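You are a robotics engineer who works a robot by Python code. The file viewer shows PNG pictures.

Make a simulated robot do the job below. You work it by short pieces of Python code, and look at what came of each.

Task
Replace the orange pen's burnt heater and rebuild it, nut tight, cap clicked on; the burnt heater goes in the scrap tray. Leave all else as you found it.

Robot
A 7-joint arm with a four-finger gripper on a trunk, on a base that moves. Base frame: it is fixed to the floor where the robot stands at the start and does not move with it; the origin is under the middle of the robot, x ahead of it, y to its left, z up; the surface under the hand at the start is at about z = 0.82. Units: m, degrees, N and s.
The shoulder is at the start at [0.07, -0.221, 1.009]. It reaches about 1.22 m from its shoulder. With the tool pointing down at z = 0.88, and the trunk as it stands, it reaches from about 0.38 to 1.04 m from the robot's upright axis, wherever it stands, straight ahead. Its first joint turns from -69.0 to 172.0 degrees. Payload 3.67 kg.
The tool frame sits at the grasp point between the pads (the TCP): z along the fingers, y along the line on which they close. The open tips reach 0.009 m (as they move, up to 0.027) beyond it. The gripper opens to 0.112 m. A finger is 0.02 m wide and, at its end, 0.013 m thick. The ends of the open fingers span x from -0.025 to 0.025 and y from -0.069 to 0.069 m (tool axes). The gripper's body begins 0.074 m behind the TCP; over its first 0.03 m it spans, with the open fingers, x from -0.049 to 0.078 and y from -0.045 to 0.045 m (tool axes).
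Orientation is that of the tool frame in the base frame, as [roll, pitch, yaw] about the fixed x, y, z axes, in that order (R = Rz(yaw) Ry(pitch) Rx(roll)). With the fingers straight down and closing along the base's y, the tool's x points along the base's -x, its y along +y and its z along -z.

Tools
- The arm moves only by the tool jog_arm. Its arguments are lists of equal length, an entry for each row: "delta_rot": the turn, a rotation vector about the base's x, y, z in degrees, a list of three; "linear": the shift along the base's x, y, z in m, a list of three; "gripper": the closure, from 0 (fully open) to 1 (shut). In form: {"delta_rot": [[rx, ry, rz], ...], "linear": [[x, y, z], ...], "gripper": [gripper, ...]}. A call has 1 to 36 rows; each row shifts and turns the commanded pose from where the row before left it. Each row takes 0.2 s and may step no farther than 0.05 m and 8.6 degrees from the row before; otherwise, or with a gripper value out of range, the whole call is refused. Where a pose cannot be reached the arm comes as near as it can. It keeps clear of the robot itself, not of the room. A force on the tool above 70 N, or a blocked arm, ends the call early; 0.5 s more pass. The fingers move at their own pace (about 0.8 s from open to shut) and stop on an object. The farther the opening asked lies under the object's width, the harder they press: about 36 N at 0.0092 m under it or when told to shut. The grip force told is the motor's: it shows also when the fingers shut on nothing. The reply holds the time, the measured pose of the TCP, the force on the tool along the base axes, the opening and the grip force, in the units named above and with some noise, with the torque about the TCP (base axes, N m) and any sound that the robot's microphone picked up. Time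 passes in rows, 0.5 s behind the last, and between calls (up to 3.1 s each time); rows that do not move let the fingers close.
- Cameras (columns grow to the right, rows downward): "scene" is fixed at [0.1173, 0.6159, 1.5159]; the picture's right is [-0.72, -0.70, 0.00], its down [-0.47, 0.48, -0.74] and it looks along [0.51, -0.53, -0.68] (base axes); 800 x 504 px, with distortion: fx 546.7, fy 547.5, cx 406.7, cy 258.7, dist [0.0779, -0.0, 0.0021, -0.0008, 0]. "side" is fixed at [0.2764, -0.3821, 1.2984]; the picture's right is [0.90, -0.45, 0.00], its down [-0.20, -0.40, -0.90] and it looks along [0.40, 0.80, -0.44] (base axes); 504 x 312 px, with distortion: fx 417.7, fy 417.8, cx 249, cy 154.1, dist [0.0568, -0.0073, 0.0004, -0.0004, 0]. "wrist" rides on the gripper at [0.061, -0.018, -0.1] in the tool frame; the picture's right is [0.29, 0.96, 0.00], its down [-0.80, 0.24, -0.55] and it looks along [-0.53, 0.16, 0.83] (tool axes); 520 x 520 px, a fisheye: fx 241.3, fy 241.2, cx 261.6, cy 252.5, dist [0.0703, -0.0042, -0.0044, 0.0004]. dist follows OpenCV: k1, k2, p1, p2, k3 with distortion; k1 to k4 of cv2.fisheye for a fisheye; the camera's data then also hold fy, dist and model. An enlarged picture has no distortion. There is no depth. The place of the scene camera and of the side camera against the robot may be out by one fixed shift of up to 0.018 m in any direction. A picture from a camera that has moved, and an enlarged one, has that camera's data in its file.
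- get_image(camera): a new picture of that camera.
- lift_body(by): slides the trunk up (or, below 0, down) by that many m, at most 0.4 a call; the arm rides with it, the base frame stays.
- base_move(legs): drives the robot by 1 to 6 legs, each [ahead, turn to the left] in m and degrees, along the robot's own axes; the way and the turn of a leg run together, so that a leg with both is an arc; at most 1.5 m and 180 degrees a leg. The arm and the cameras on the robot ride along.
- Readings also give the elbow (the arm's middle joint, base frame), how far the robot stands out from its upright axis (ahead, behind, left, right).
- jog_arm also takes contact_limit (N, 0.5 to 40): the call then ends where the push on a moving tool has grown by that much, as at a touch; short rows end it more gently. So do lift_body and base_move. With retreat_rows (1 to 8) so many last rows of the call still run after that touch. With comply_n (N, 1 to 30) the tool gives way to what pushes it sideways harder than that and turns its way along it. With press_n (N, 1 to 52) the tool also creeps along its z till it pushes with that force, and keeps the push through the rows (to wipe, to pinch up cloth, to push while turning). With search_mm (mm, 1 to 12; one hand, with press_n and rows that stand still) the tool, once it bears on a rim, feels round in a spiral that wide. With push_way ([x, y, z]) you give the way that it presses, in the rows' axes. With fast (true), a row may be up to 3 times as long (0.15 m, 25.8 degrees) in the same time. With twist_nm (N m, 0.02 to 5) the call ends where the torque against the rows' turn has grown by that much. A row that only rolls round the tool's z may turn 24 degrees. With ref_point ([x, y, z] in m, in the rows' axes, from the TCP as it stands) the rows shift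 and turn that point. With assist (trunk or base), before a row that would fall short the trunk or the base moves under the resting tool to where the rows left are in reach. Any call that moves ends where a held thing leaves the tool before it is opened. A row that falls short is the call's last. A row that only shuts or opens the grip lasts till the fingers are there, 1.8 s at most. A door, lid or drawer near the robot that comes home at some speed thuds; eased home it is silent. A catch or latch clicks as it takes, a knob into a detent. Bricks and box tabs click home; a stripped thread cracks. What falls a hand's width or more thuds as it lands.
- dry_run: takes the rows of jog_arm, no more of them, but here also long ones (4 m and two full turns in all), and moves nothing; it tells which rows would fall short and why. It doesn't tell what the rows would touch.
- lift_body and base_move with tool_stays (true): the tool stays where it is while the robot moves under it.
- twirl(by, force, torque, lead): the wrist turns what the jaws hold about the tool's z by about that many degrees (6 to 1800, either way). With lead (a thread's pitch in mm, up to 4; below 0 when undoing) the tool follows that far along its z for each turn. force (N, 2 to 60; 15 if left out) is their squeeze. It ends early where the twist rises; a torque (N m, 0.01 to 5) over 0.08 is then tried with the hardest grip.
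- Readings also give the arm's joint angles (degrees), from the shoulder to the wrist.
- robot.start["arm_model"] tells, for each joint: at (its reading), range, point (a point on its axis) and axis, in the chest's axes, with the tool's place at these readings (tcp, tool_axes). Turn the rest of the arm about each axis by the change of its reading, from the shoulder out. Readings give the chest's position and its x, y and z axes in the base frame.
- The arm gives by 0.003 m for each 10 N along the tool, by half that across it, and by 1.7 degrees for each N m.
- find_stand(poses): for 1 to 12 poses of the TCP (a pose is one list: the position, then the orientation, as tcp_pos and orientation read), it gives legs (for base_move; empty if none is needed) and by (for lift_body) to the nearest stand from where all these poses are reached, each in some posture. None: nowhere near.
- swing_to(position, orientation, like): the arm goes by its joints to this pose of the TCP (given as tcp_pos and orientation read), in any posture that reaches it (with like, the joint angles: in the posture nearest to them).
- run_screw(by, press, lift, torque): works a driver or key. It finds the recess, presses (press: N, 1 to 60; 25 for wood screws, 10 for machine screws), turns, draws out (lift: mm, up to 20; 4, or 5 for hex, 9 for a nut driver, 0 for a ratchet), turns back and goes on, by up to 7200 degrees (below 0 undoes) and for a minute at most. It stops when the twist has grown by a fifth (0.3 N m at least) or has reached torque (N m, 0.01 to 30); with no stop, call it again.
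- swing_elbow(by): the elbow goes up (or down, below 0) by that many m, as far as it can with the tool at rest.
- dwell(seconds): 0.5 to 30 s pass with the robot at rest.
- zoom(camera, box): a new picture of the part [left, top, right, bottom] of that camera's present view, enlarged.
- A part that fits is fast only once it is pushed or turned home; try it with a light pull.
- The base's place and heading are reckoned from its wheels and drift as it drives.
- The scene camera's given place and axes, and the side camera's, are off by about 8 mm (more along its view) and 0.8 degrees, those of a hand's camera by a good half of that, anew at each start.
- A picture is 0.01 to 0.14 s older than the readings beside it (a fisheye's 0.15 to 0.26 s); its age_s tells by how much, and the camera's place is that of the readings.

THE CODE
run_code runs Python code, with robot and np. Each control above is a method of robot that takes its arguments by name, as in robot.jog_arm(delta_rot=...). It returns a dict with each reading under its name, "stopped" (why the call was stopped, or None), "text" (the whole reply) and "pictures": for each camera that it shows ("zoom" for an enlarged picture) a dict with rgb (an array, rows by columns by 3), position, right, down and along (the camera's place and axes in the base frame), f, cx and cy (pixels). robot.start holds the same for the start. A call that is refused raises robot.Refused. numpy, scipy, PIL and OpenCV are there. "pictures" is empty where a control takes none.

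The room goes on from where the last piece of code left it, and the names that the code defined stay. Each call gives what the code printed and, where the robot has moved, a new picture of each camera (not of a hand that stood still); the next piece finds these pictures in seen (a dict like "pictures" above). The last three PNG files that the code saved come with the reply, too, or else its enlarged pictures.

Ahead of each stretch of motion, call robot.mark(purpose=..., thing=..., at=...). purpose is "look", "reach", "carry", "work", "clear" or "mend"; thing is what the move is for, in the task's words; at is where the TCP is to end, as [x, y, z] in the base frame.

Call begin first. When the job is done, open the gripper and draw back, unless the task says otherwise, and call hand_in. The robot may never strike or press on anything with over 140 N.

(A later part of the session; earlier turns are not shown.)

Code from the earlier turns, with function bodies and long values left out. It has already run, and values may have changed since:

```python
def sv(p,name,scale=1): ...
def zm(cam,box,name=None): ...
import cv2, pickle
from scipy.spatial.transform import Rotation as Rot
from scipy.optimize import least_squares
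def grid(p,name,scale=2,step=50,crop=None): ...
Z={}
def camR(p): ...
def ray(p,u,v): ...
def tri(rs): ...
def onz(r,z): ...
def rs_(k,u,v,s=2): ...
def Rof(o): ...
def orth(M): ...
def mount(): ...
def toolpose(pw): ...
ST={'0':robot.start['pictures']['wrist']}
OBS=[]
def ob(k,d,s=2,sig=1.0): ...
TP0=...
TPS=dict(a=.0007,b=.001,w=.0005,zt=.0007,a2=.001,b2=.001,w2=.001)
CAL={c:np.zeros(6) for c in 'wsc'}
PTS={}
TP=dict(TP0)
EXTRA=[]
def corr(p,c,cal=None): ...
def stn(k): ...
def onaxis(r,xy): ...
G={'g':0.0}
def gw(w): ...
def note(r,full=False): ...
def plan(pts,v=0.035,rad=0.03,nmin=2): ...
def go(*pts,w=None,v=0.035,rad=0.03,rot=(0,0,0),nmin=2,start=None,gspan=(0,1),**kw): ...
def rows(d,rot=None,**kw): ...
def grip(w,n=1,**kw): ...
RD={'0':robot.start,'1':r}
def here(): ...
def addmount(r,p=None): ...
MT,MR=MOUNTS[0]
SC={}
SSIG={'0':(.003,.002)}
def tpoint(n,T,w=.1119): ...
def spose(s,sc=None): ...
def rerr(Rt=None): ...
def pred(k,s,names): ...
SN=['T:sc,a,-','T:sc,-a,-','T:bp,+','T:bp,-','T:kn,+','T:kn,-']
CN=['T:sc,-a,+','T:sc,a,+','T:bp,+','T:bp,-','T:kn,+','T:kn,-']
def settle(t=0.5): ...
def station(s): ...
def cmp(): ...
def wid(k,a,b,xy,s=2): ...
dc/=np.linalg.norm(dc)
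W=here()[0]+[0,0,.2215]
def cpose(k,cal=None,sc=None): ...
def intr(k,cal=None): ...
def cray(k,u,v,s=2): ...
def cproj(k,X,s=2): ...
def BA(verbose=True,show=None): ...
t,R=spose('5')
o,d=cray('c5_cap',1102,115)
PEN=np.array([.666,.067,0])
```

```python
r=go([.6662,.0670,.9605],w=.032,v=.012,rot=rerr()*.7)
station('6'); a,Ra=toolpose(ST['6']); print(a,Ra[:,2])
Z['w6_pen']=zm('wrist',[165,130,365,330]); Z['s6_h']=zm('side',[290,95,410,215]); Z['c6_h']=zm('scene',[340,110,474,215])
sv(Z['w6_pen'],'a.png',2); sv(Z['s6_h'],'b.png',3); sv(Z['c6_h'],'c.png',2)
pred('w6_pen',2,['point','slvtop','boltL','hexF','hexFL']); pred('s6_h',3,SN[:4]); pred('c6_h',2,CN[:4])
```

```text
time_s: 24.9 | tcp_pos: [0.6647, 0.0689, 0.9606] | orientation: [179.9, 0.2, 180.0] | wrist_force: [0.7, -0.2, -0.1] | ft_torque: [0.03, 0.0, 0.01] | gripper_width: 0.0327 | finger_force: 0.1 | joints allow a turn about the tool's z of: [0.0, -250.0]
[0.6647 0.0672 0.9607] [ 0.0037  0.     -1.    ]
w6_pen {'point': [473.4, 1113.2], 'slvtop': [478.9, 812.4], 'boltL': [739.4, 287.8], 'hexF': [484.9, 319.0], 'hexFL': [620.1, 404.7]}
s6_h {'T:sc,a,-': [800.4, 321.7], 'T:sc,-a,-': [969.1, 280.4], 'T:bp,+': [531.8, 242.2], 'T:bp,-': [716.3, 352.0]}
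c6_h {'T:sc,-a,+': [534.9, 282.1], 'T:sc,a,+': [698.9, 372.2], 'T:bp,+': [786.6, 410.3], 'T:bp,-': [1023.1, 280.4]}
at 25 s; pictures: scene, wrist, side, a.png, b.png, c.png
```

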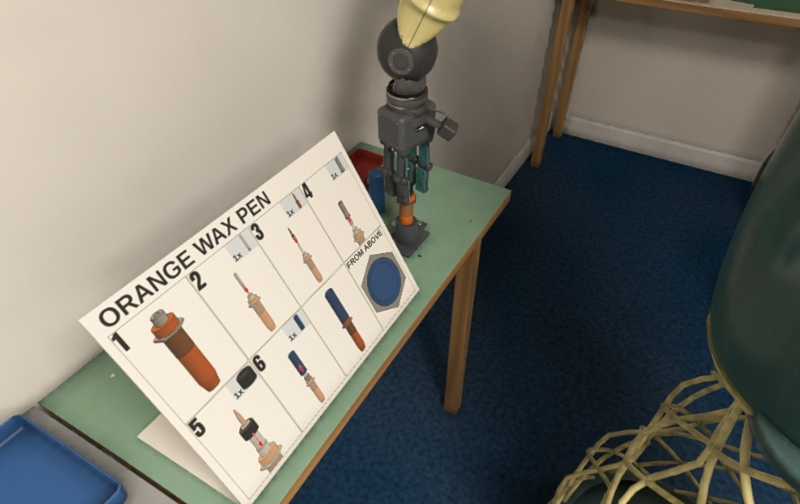

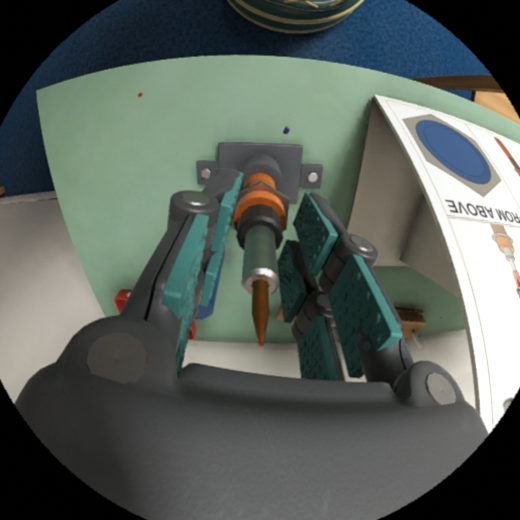

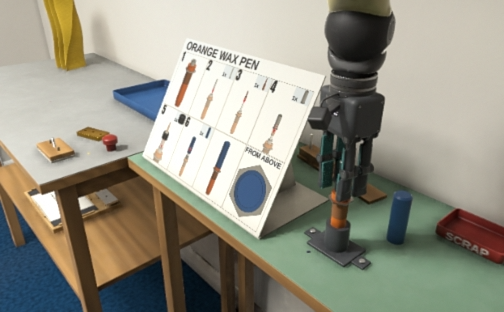

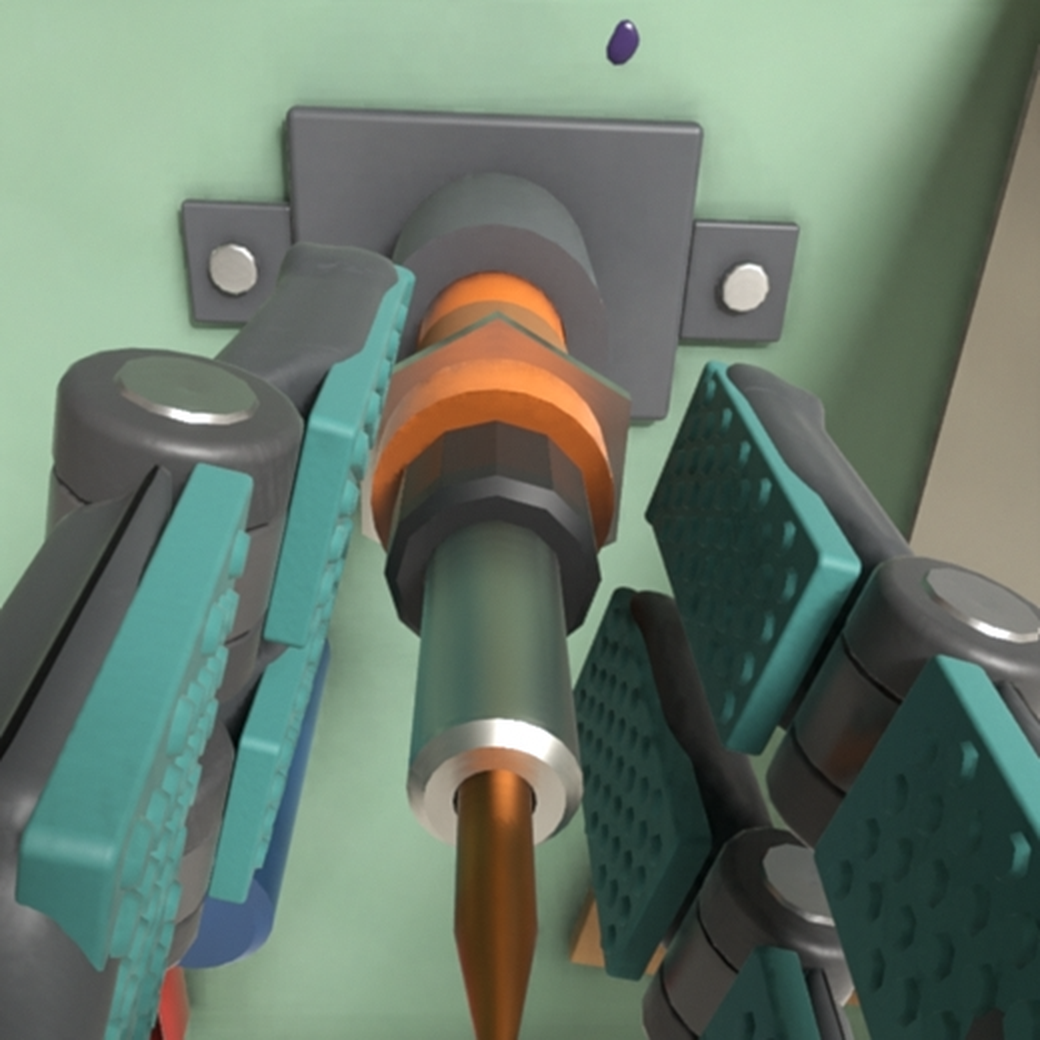

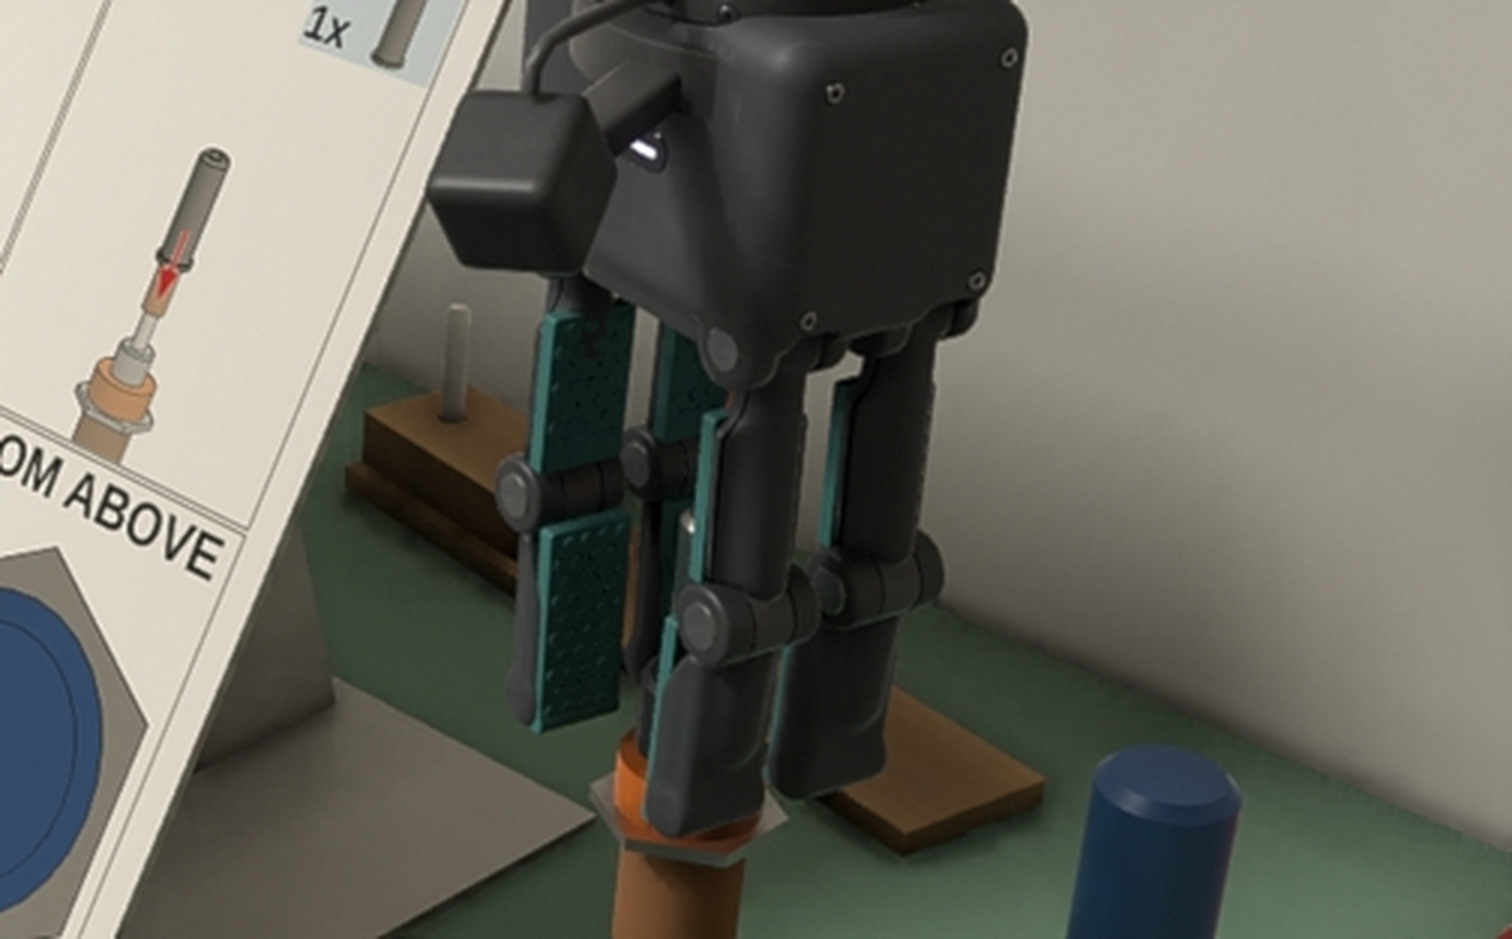

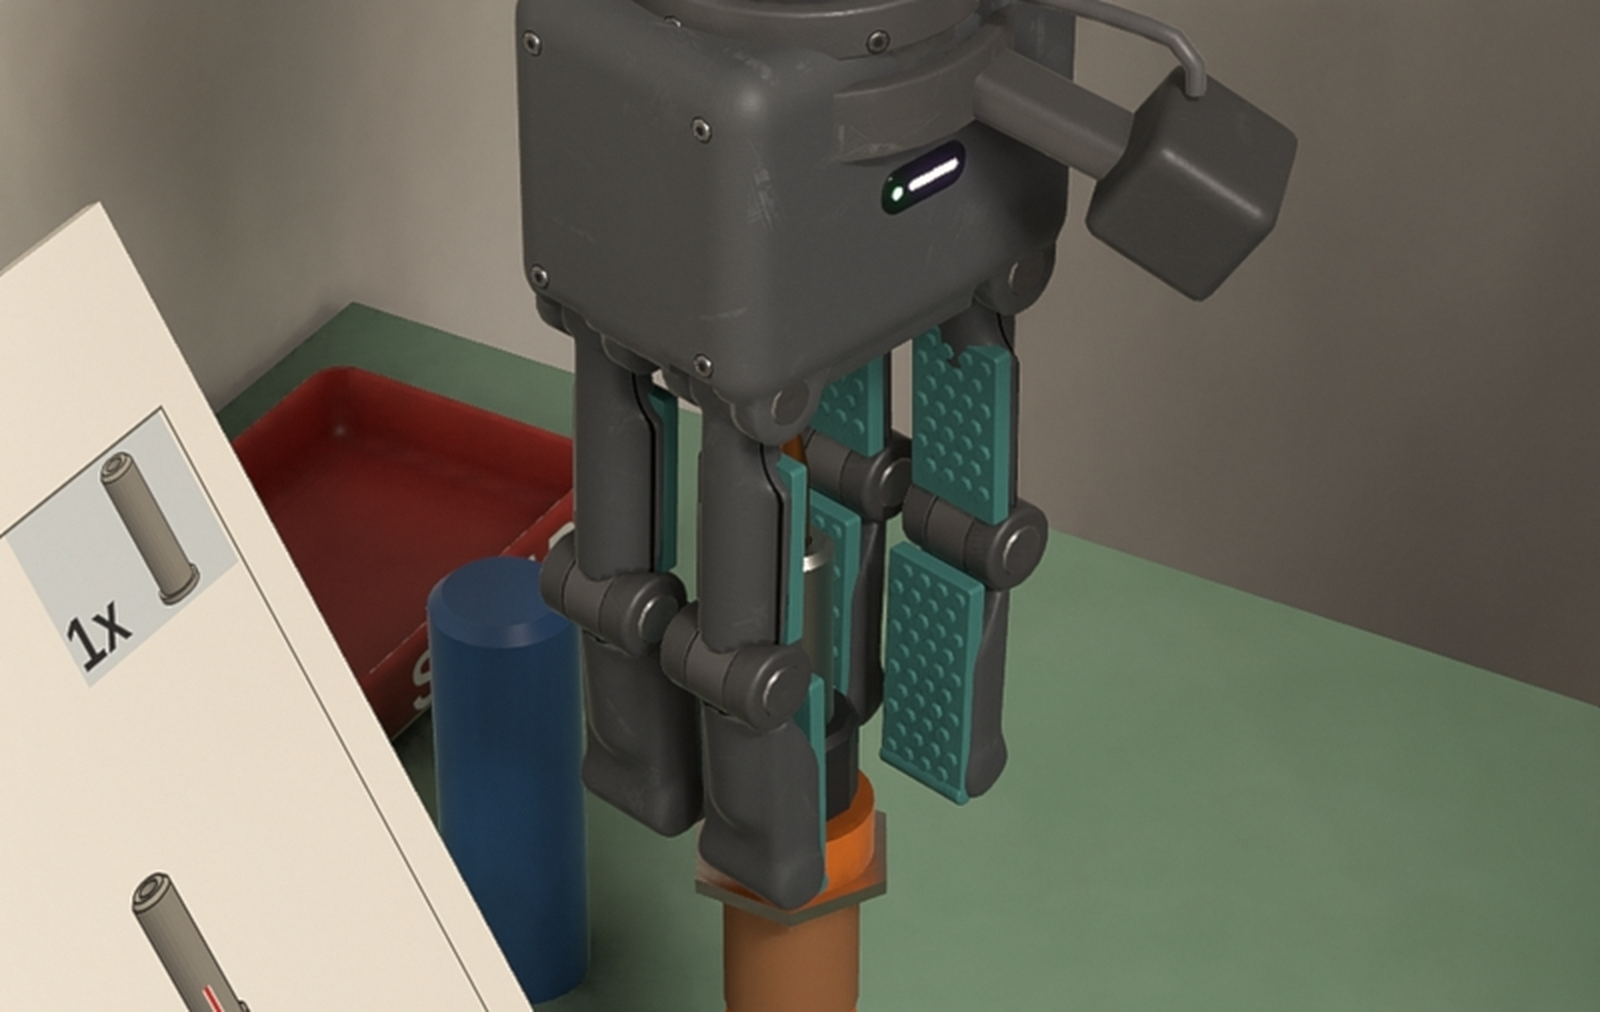

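```python
SCR={'s':{'T:sc,a,-':(808,321),'T:sc,-a,-':(976.5,280),'T:sc2,a,-':(835,93),'T:sc2,-a,-':(1008.5,57)},'c':{'T:sc,-a,+':(539,276),'T:sc,a,+':(702.5,365),'T:sc2,a,+':(700.5,129),'T:sc2,-a,+':(531.5,42)}}
ob('s6_h',SCR['s'],s=3,sig=.5); ob('c6_h',SCR['c'],sig=.5); ob('s6_h',{'T:bp,-':(722,351)},s=3,sig=.6); ob('c6_h',{'T:bp,+':(790,404),'T:bp,-':(1026,273)},sig=.6)
ob('w6_pen',{'boltR':(234,269),'boltL':(745,287),'purple':(623,42),'hexF':(498,317),'hexFL':(631,401),'slvtop':(495,803)})
def gray(p): return np.asarray(p['rgb'],np.float32).mean(2)
def mag(k,X): o,R=cpose(k); return Z[k]['f']/((X-o)@R[:,2])
def patch(k,uv,m,half,M=8000.):
    # resample round uv to M px per metre
    s=m/M; A=np.array([[s,0,uv[0]-s*half],[0,s,uv[1]-s*half]])
    return cv2.warpAffine(gray(Z[k]),A,(2*half+1,2*half+1),flags=cv2.INTER_CUBIC|cv2.WARP_INVERSE_MAP,borderMode=cv2.BORDER_REPLICATE),s
TPL={}
t,Rt=spose('6')
for c,k,s in (('s','s6_h',3),('c','c6_h',2)):
    for n,uv in SCR[c].items(): TPL[n]=patch(k,np.array(uv)/s-.5,mag(k,t+Rt@tpoint(n,TP)),22)[0]
CAMN={'s':'side','c':'scene','w':'wrist'}
def fullpx(c,X):
    p=robot.start['pictures'][CAMN[c]]
    o,R=cpose({'s':'s6_h','c':'c6_h'}[c]); q=(np.atleast_2d(X)-o)@R
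    K=np.array([[p['f'],0,p['cx']],[0,p['fy'],p['cy']],[0,0,1]]); return cv2.projectPoints(q.astype(float),np.zeros(3),np.zeros(3),K,np.array(p['dist'],float))[0].reshape(-1,2)
def zat(k,X,zoom=6):
    c=k[0]; W,H={'s':(504,312),'c':(800,504)}[c]; u,v=fullpx(c,X)[0]; w,h=W/zoom,H/zoom
    u=np.clip(u,w/2,W-w/2); v=np.clip(v,h/2,H-h/2)
    Z[k]=zm(CAMN[c],[int(round(x)) for x in (u-w/2,v-h/2,u+w/2,v+h/2)]); return Z[k]
def track(s,cams='sc',keep=False):
    station(s); SC.pop(s,None); t,Rt=spose(s); got=[]
    for c in cams:
        k=f'{c}{s}_scr'; Xs={n:t+Rt@tpoint(n,TP) for n in SCR[c]}; zat(k,np.mean(list(Xs.values()),0),5 if c=='s' else 6)
        for n,X in Xs.items():
            uv=cproj(k,X,1)-.5; H,W=Z[k]['rgb'].shape[:2]
            if not(10<uv[0]<W-10 and 10<uv[1]<H-10): continue
            P,sc=patch(k,uv,mag(k,X),22+32); C=cv2.matchTemplate(P,TPL[n],cv2.TM_CCOEFF_NORMED); _,mx,_,(x,y)=cv2.minMaxLoc(C)
            if mx<.6 or not(0<x<64 and 0<y<64): continue
            dx=.5*(C[y,x-1]-C[y,x+1])/(C[y,x-1]-2*C[y,x]+C[y,x+1]); dy=.5*(C[y-1,x]-C[y+1,x])/(C[y-1,x]-2*C[y,x]+C[y+1,x])
            got.append((k,n,uv[0]+(x+dx-32)*sc,uv[1]+(y+dy-32)*sc,.4))
    if keep: OBS.extend(got)
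    TRK[s]=got; return fitpose(s)
TRK={}
def fitpose(s):
    got=TRK.get(s,[])+[o for o in OBS if o[0][0]=='w' and stn(o[0])==s and o[1] in PTS]; a,Ra=toolpose(ST[s])
    def res(x):
        t,Rt=spose(s,{s:x}); out=[]
        for k,n,u,v,sg in got:
            o,R=cpose(k,None,{s:x}); f,cx,cy=intr(k); q=((t+Rt@tpoint(n,TP) if n[:2]=='T:' else PTS[n])-o)@R; out+=[(f*q[0]/q[2]+cx-u)/sg,(f*q[1]/q[2]+cy-v)/sg]
        return np.r_[out,x[:3]/.0015,x[3:]/.0012,Rot.from_matrix(Rt@Ra.T).as_rotvec()/.0015,(t-a)/.0012]
    f=least_squares(res,np.zeros(6),x_scale=.001,loss='soft_l1',f_scale=2); SC[s]=f.x; t,Rt=spose(s)
    print(f'[{s}] n={len(got)} rms={np.sqrt(np.mean(f.fun[:-12]**2)) if got else 0:.2f} true',t,'tool z',Rt[:,2],'yaw %.2f'%np.degrees(np.arctan2(-Rt[0,1],Rt[1,1])),'| -reading',(f.x[3:]*1000).round(1),'-cam',((t-a)*1000).round(1)); return t,Rt
track('6',keep=True); BA(show=['point','slvtop','captop','peg1']); print(spose('6')); PEN[:2]=PTS['point'][:2]
t,Rt=spose('6'); print('nut in tool',Rt.T@(PEN+[0,0,.94]-t))
```

```text
[6] n=14 rms=0.73 true [0.6653 0.0674 0.9611] tool z [ 0.0029  0.0013 -1.    ] yaw 0.02 | -reading [ 0.6 -1.5  0.5] -cam [0.6 0.2 0.3]
w [0.35 0.14 0.48] [-0.9 -0.8  6.9  2.9 -1.6  5.4] sd [0.17 0.13 0.06] [0.2 0.4 0.7 2.7 2.6 3.2]
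s [-0.47 -0.17  0.4 ] [ 2.8  7.9 16.  -1.2 -1.5 -0.9] sd [0.22 0.24 0.09] [1.5 1.4 3.7 5.4 4.  3.9]
c [-0.97 -0.03 -0.31] [-6.7  7.5  2.8  2.9  0.5  0.6] sd [0.23 0.24 0.09] [1.8 2.1 6.5 6.6 3.7 4.3]
{'a': 24.9, 'b': 5.2, 'w': 57.1, 'zt': 8.9, 'a2': 24.7, 'b2': 5.5, 'w2': 58.6, 'zp': -35.5, 'xk': 26.4, 'yk': 69.3, 'zk': -39.9, 'xb': 26.4, 'yb': 28.1, 'zb': -77.3, 'xs': 19.0, 'ys': 40.7, 'zs': -86.8, 'zs2': -128.9, 'zl': 8.8}
0 vision-reading [0.1 0.4 0.1] [ 0.01  0.03 -0.02]  vision-cam [0.1 0.4 0.1] [ 0.01  0.03 -0.02]
1 vision-reading [-0.8  0.4  0.6] [-0.06  0.02 -0.15]  vision-cam [ 1.3 -0.4  0.4] [0.   0.16 0.02]
2 vision-reading [-0.6 -0.3 -0.1] [ 0.02 -0.13  0.06]  vision-cam [ 1.3 -0.1  0.2] [ 0.02 -0.04 -0.01]
5 vision-reading [ 0.9  0.5 -1.3] [-0.1   0.13  0.04]  vision-cam [-0.3  0.7  0.3] [-0.08  0.22 -0.05]
6 vision-reading [ 0.4 -1.1  0.5] [-0.01  0.05  0.02]  vision-cam [0.4 0.5 0.3] [0.09 0.06 0.08]
point [0.6658 0.0673 1.0129] [0.6 0.6 0.9]
slvtop [0.6658 0.0672 0.9853] [0.6 0.5 0.9]
captop [0.6654 0.0671 1.0229] [0.6 0.5 0.9]
peg1 [0.8242 0.2044 0.8385] [1.2 1.1 1.5]
rms 0.5200576588391542 []
(array([0.6651, 0.0678, 0.9611]), array([[-1.    , -0.0004,  0.0027],
       [-0.0004,  1.    ,  0.0016],
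       [-0.0027,  0.0016, -1.    ]]))
nut in tool [-0.0006 -0.0005  0.0211]
at 25 s; pictures: 115_zoom.png, 116_zoom.png
```

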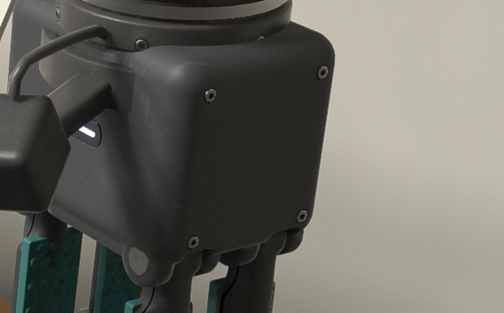

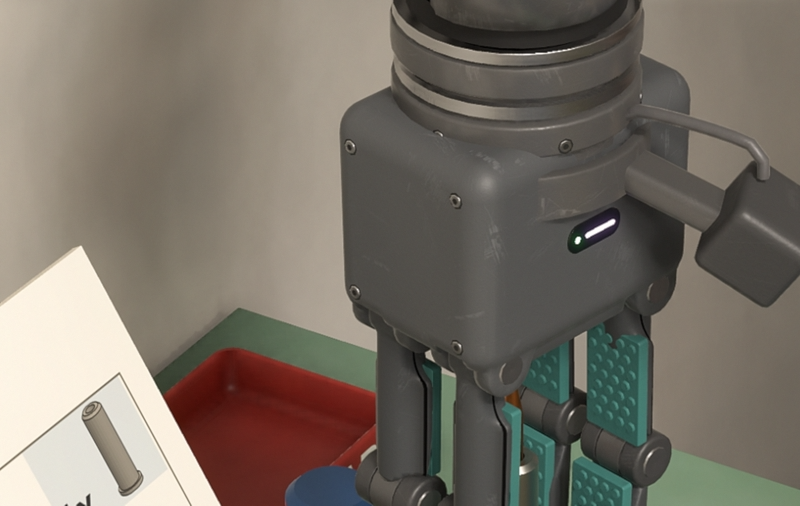

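```python
robot.mark(purpose='work',thing='nut',at=[.6658,.0673,.962])
G['g']=gw(.028); r=rows([[.0005,-.0004,-.0005]])
r=note(robot.twirl(by=-720,force=25,torque=0.8,lead=-1.5),True)
```

```text
time_s: 25.5 | tcp_pos: [0.665, 0.0689, 0.9601] | orientation: [179.9, 0.2, 180.0] | wrist_force: [1.4, -0.2, -0.5] | ft_torque: [-0.02, -0.03, 0.0] | gripper_width: 0.0274 | finger_force: 0.0 | joints allow a turn about the tool's z of: [0.0, -250.0]
time_s: 62.0
tcp_pos: [0.665, 0.0689, 0.963]
orientation: [179.4, -0.6, -0.5]
wrist_force: [0.6, 1.0, -0.3]
mean force: [0.39, -0.59, 0.16]
ft_torque: [-0.02, 0.0, 0.0]
gripper_width: 0.0319
finger_force: 0.0
joint angles: [120.9, 3.9, 39.2, 104.7, -60.7, -41.7, -106.6]
elbow: [0.5313, -0.235, 1.5329]
trunk travel left (down, up): [-0.738, 0.102]
robot x, y, heading: [0.001, 0.0032, 0.2]
stands out: [0.752, 0.28, 0.3, 0.318]
chest position: [-0.0012, 0.0002, 1.2908]
chest axes: [[1.0, 0.0001, -0.0001], [-0.0001, 1.0, 0.0], [0.0001, 0.0, 1.0]]
fingers rolled: -720.0
strokes: 5
at 62 s; pictures: scene, wrist, side
```

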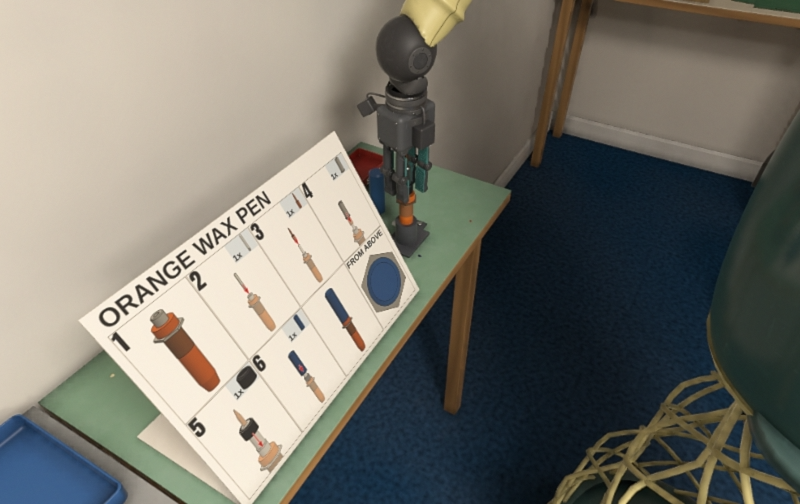

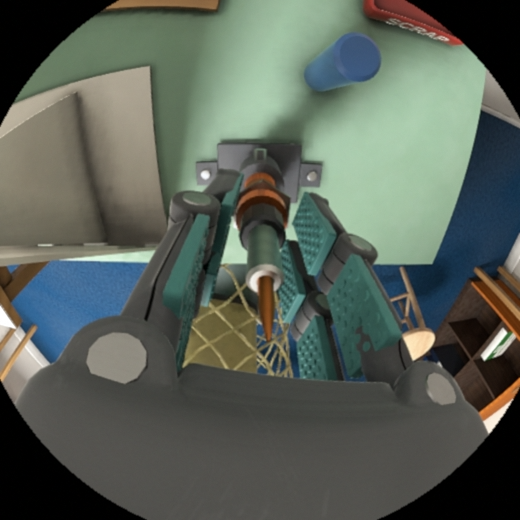

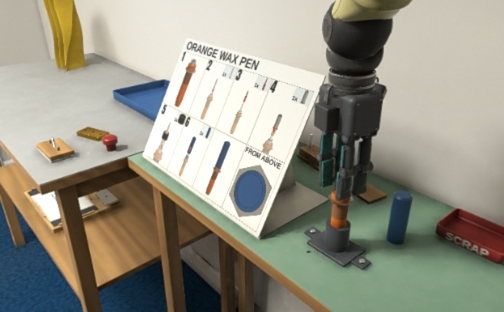

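```python
G['g']=gw(.032); station('7')
zat('s7_n',PEN+[0,0,.95]); zat('c7_n',PEN+[0,0,.95]); Z['w7_pen']=zm('wrist',[165,130,365,330])
sv(Z['s7_n'],'a.png',2); sv(Z['c7_n'],'b.png',2); sv(Z['w7_pen'],'c.png',2)
print([ (z,cproj('c7_n',PEN+dc*.0115+[0,0,z]).round(1)) for z in (.9316,.9472)]); pred('w7_pen',2,['boltR','boltL','slvtop','hexBR'])
```

```text
[(0.9316, array([801.3, 662.3])), (0.9472, array([801.6, 575. ]))]
w7_pen {'boltR': [748.3, 285.4], 'boltL': [238.5, 273.2], 'slvtop': [528.3, 779.5], 'hexBR': [644.4, 397.3]}
at 62 s; pictures: a.png, b.png, c.png
```

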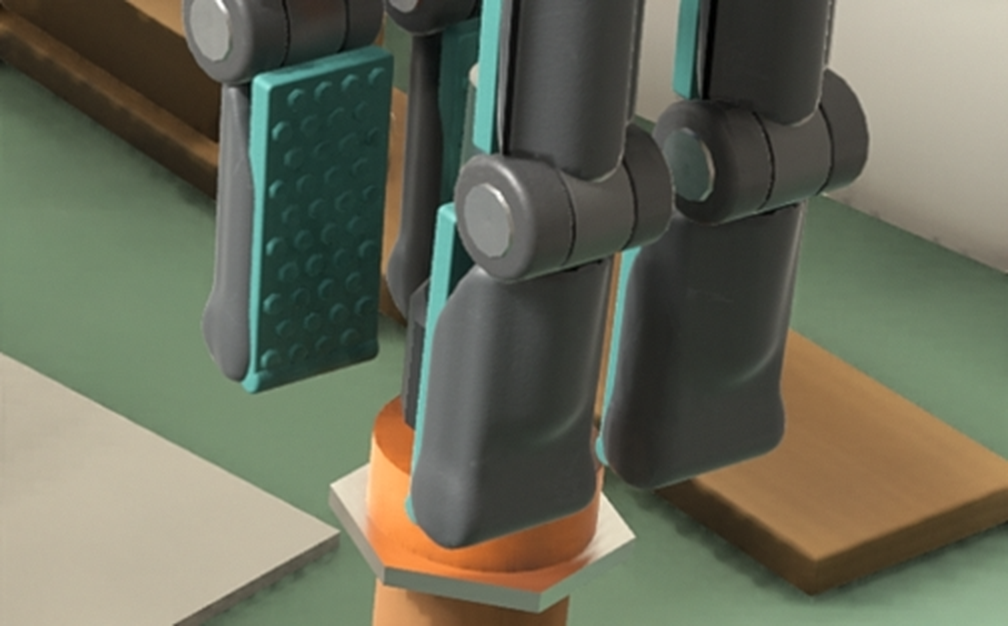

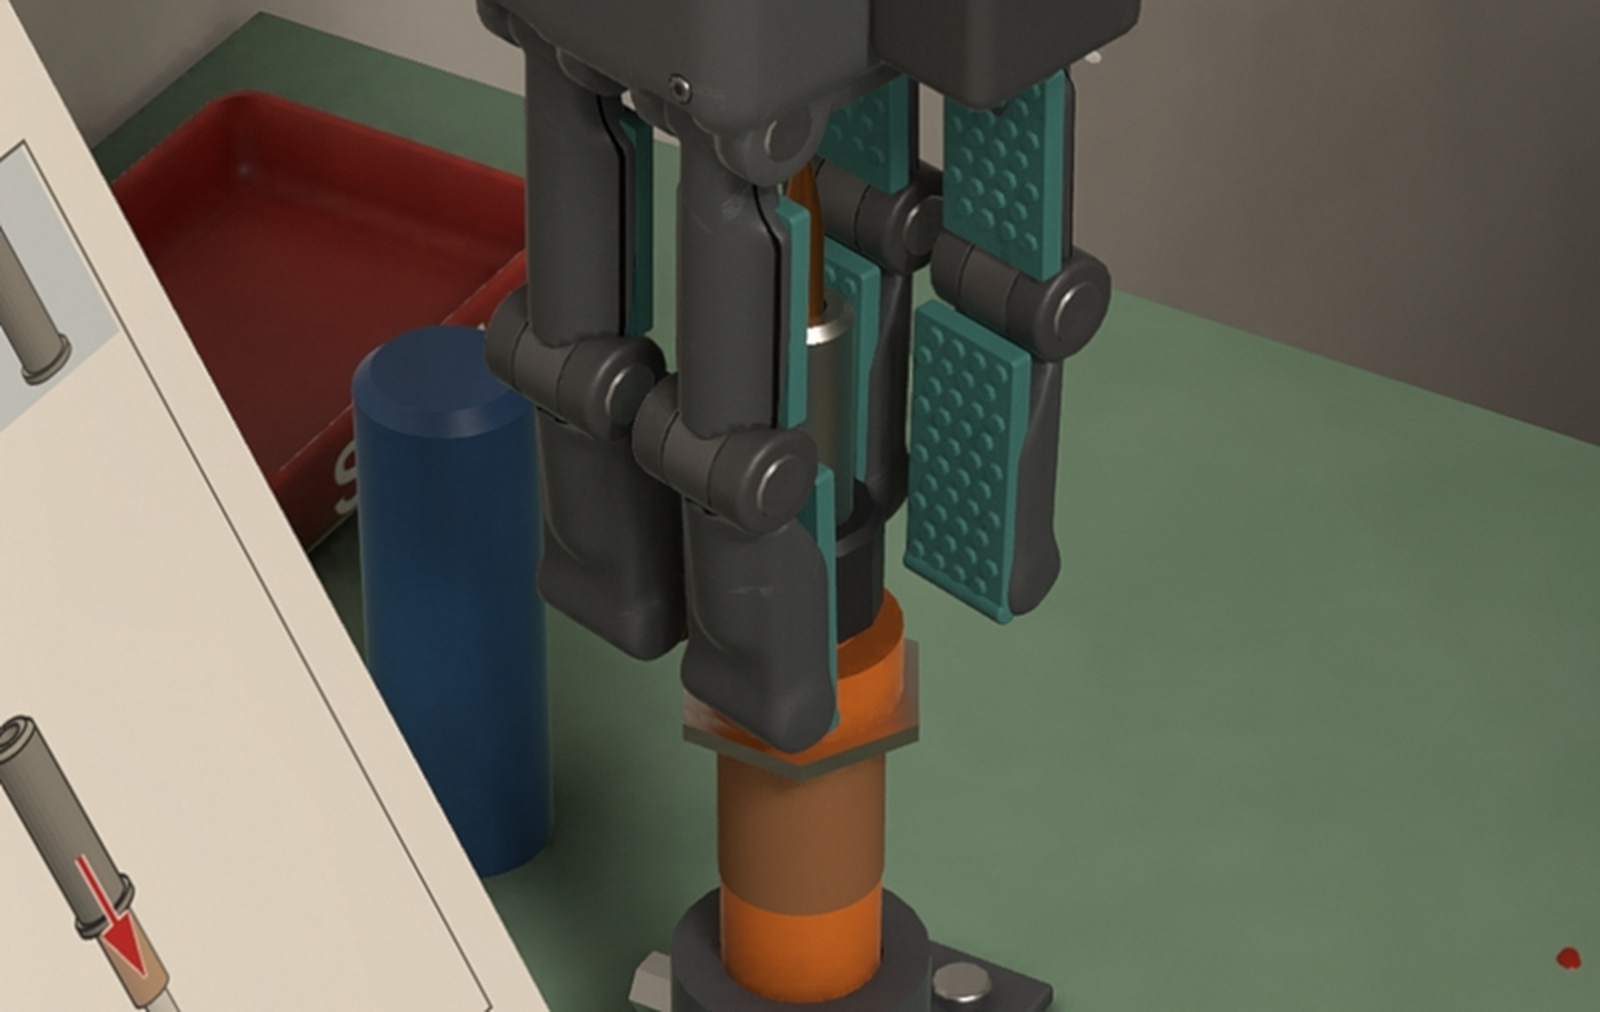

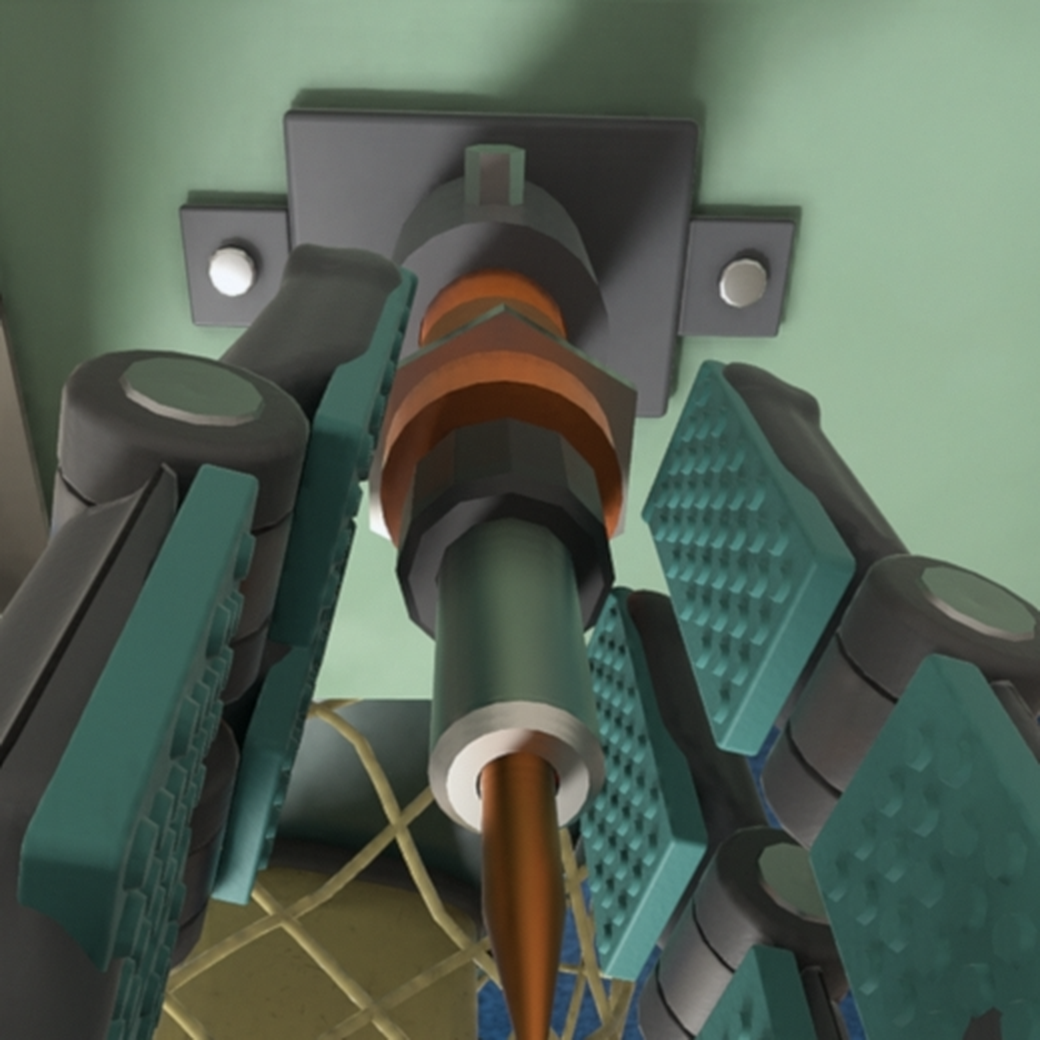

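```python
ob('w7_pen',{'boltR':(743,283),'boltL':(231,271),'slvtop':(518,785),'hexBR':(636,393)})
SSIG['7']=(.005,.001)
robot.mark(purpose='work',thing='nut',at=[.6658,.0673,.967])
r=note(robot.twirl(by=-1080,force=20,torque=0.8,lead=-1.5),True)
station('8')
zat('s8_n',PEN+[0,0,.95]); zat('c8_n',PEN+[0,0,.95]); Z['w8_pen']=zm('wrist',[165,130,365,330])
sv(Z['s8_n'],'a.png',2); sv(Z['c8_n'],'b.png',1.3); sv(Z['w8_pen'],'c.png',2)
```

```text
time_s: 105.6
tcp_pos: [0.6651, 0.0669, 0.9702]
orientation: [179.5, -1.1, 40.1]
wrist_force: [-0.5, -0.3, -0.5]
ft_torque: [0.0, -0.01, 0.04]
gripper_width: 0.0218
finger_force: 35.9
joint angles: [112.1, 13.8, 52.1, 105.4, -75.6, -54.2, -140.1]
elbow: [0.5542, -0.3169, 1.4617]
trunk travel left (down, up): [-0.738, 0.102]
robot x, y, heading: [0.001, 0.0032, 0.2]
stands out: [0.719, 0.28, 0.3, 0.403]
chest position: [-0.0011, -0.0001, 1.2907]
chest axes: [[1.0, 0.0, -0.0002], [0.0, 1.0, 0.0003], [0.0002, -0.0003, 1.0]]
fingers rolled: -770.0
strokes: 5
stopped: it has come off its thread and is still held
at 106 s; pictures: scene, wrist, side, a.png, b.png, c.png
```

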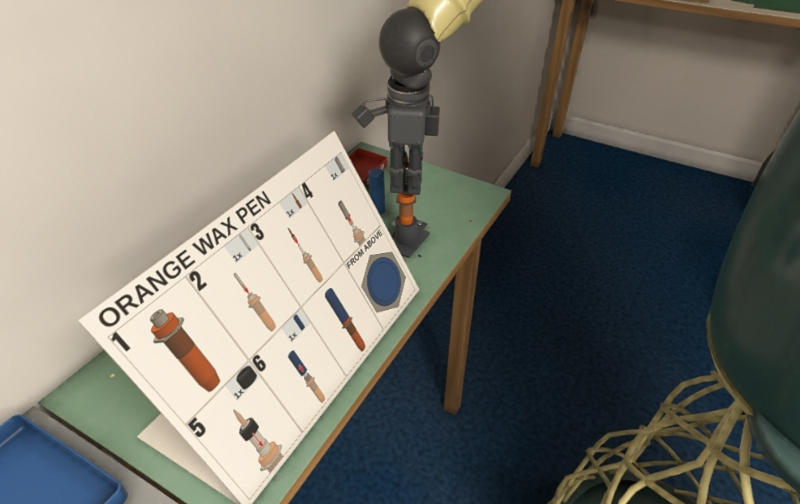

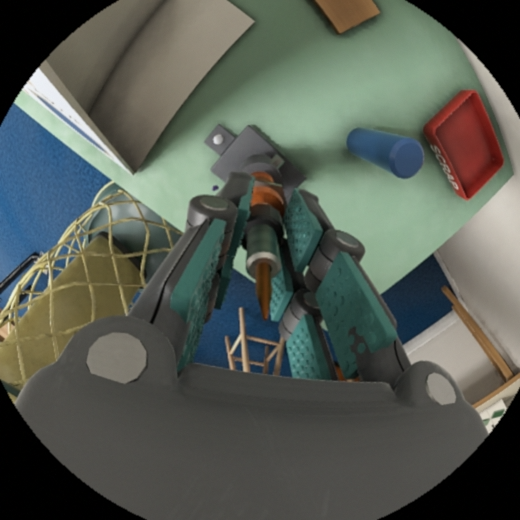

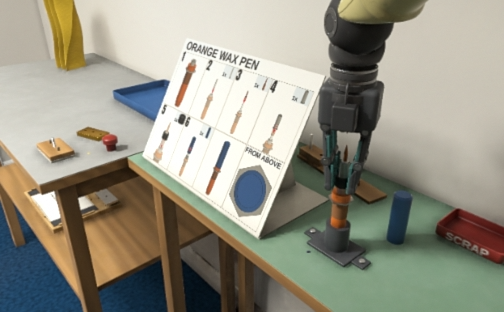

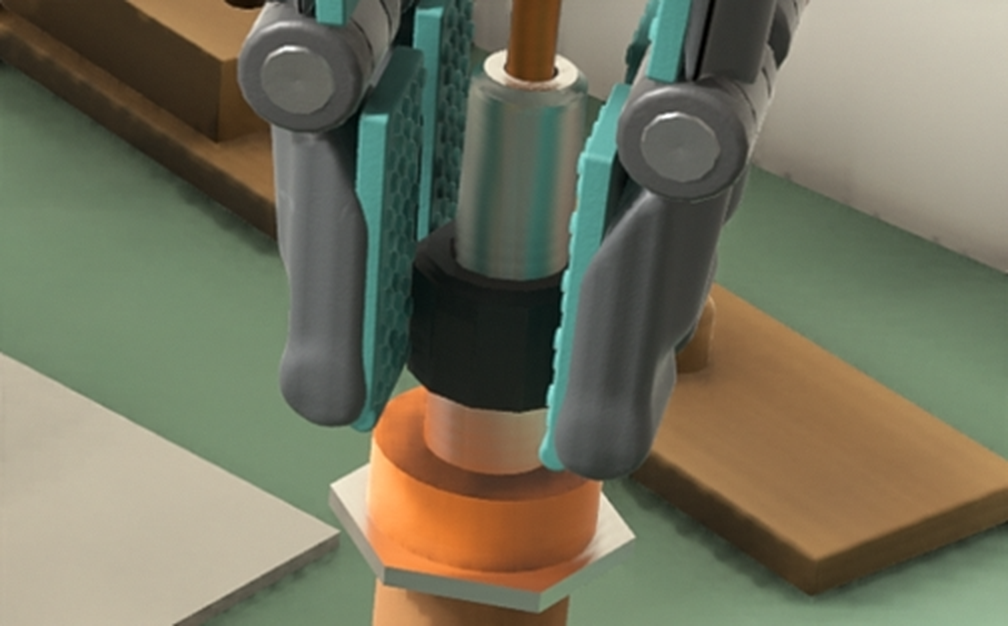

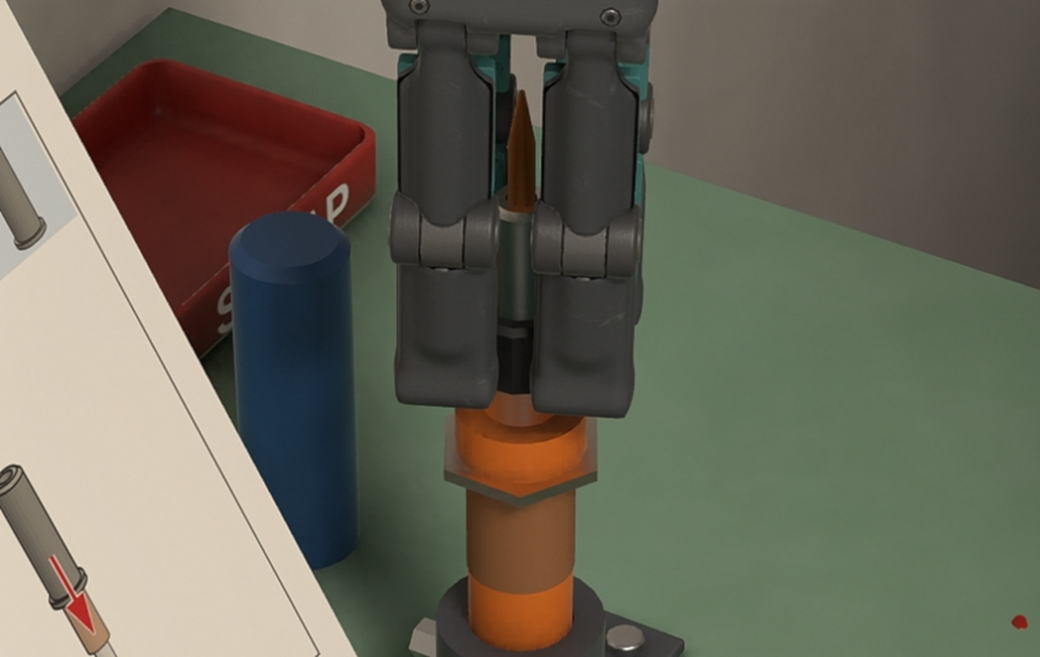

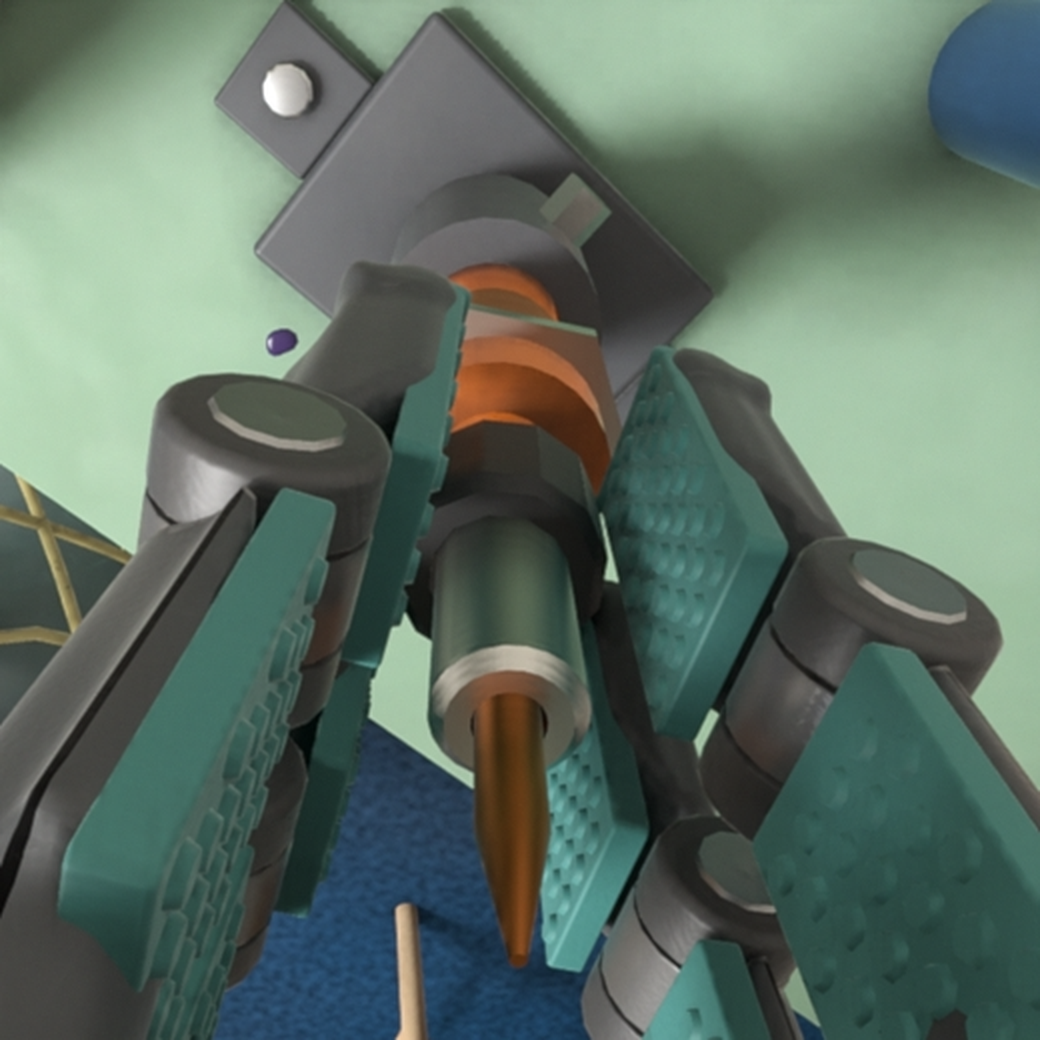

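```python
ob('w8_pen',{'boltL':(288,89),'purple':(281,342)}); SSIG['8']=(.005,.001)
print(toolpose(ST['8']))
G['g']=gw(.014)
robot.mark(purpose='carry',thing='nut',at=[.8242,.2044,.857])
r=go(here()[0]+[0,0,.046],v=.006)
station('9'); print(toolpose(ST['9']))
zat('s9_n',PEN+[0,0,.97],5); zat('c9_n',PEN+[0,0,.97])
sv(Z['s9_n'],'a.png',2); sv(Z['c9_n'],'b.png',1.3)
```

```text
(array([0.6658, 0.0677, 0.9712]), array([[ 0.7651,  0.6437,  0.0181],
       [ 0.6437, -0.7652,  0.0058],
       [ 0.0176,  0.0072, -0.9998]]))
time_s: 108.0 | tcp_pos: [0.6662, 0.0666, 1.0168] | orientation: [179.5, -1.1, 40.1] | wrist_force: [-0.3, 0.2, 0.1] | ft_torque: [-0.02, 0.01, 0.01] | gripper_width: 0.0218 | finger_force: 21.3 | joints allow a turn about the tool's z of: [260.0, -30.0]
(array([0.6663, 0.0694, 1.0167]), array([[ 0.7657,  0.6429,  0.0185],
       [ 0.643 , -0.7659,  0.0053],
       [ 0.0176,  0.0079, -0.9998]]))
at 108 s; pictures: scene, wrist, side, a.png, b.png
```

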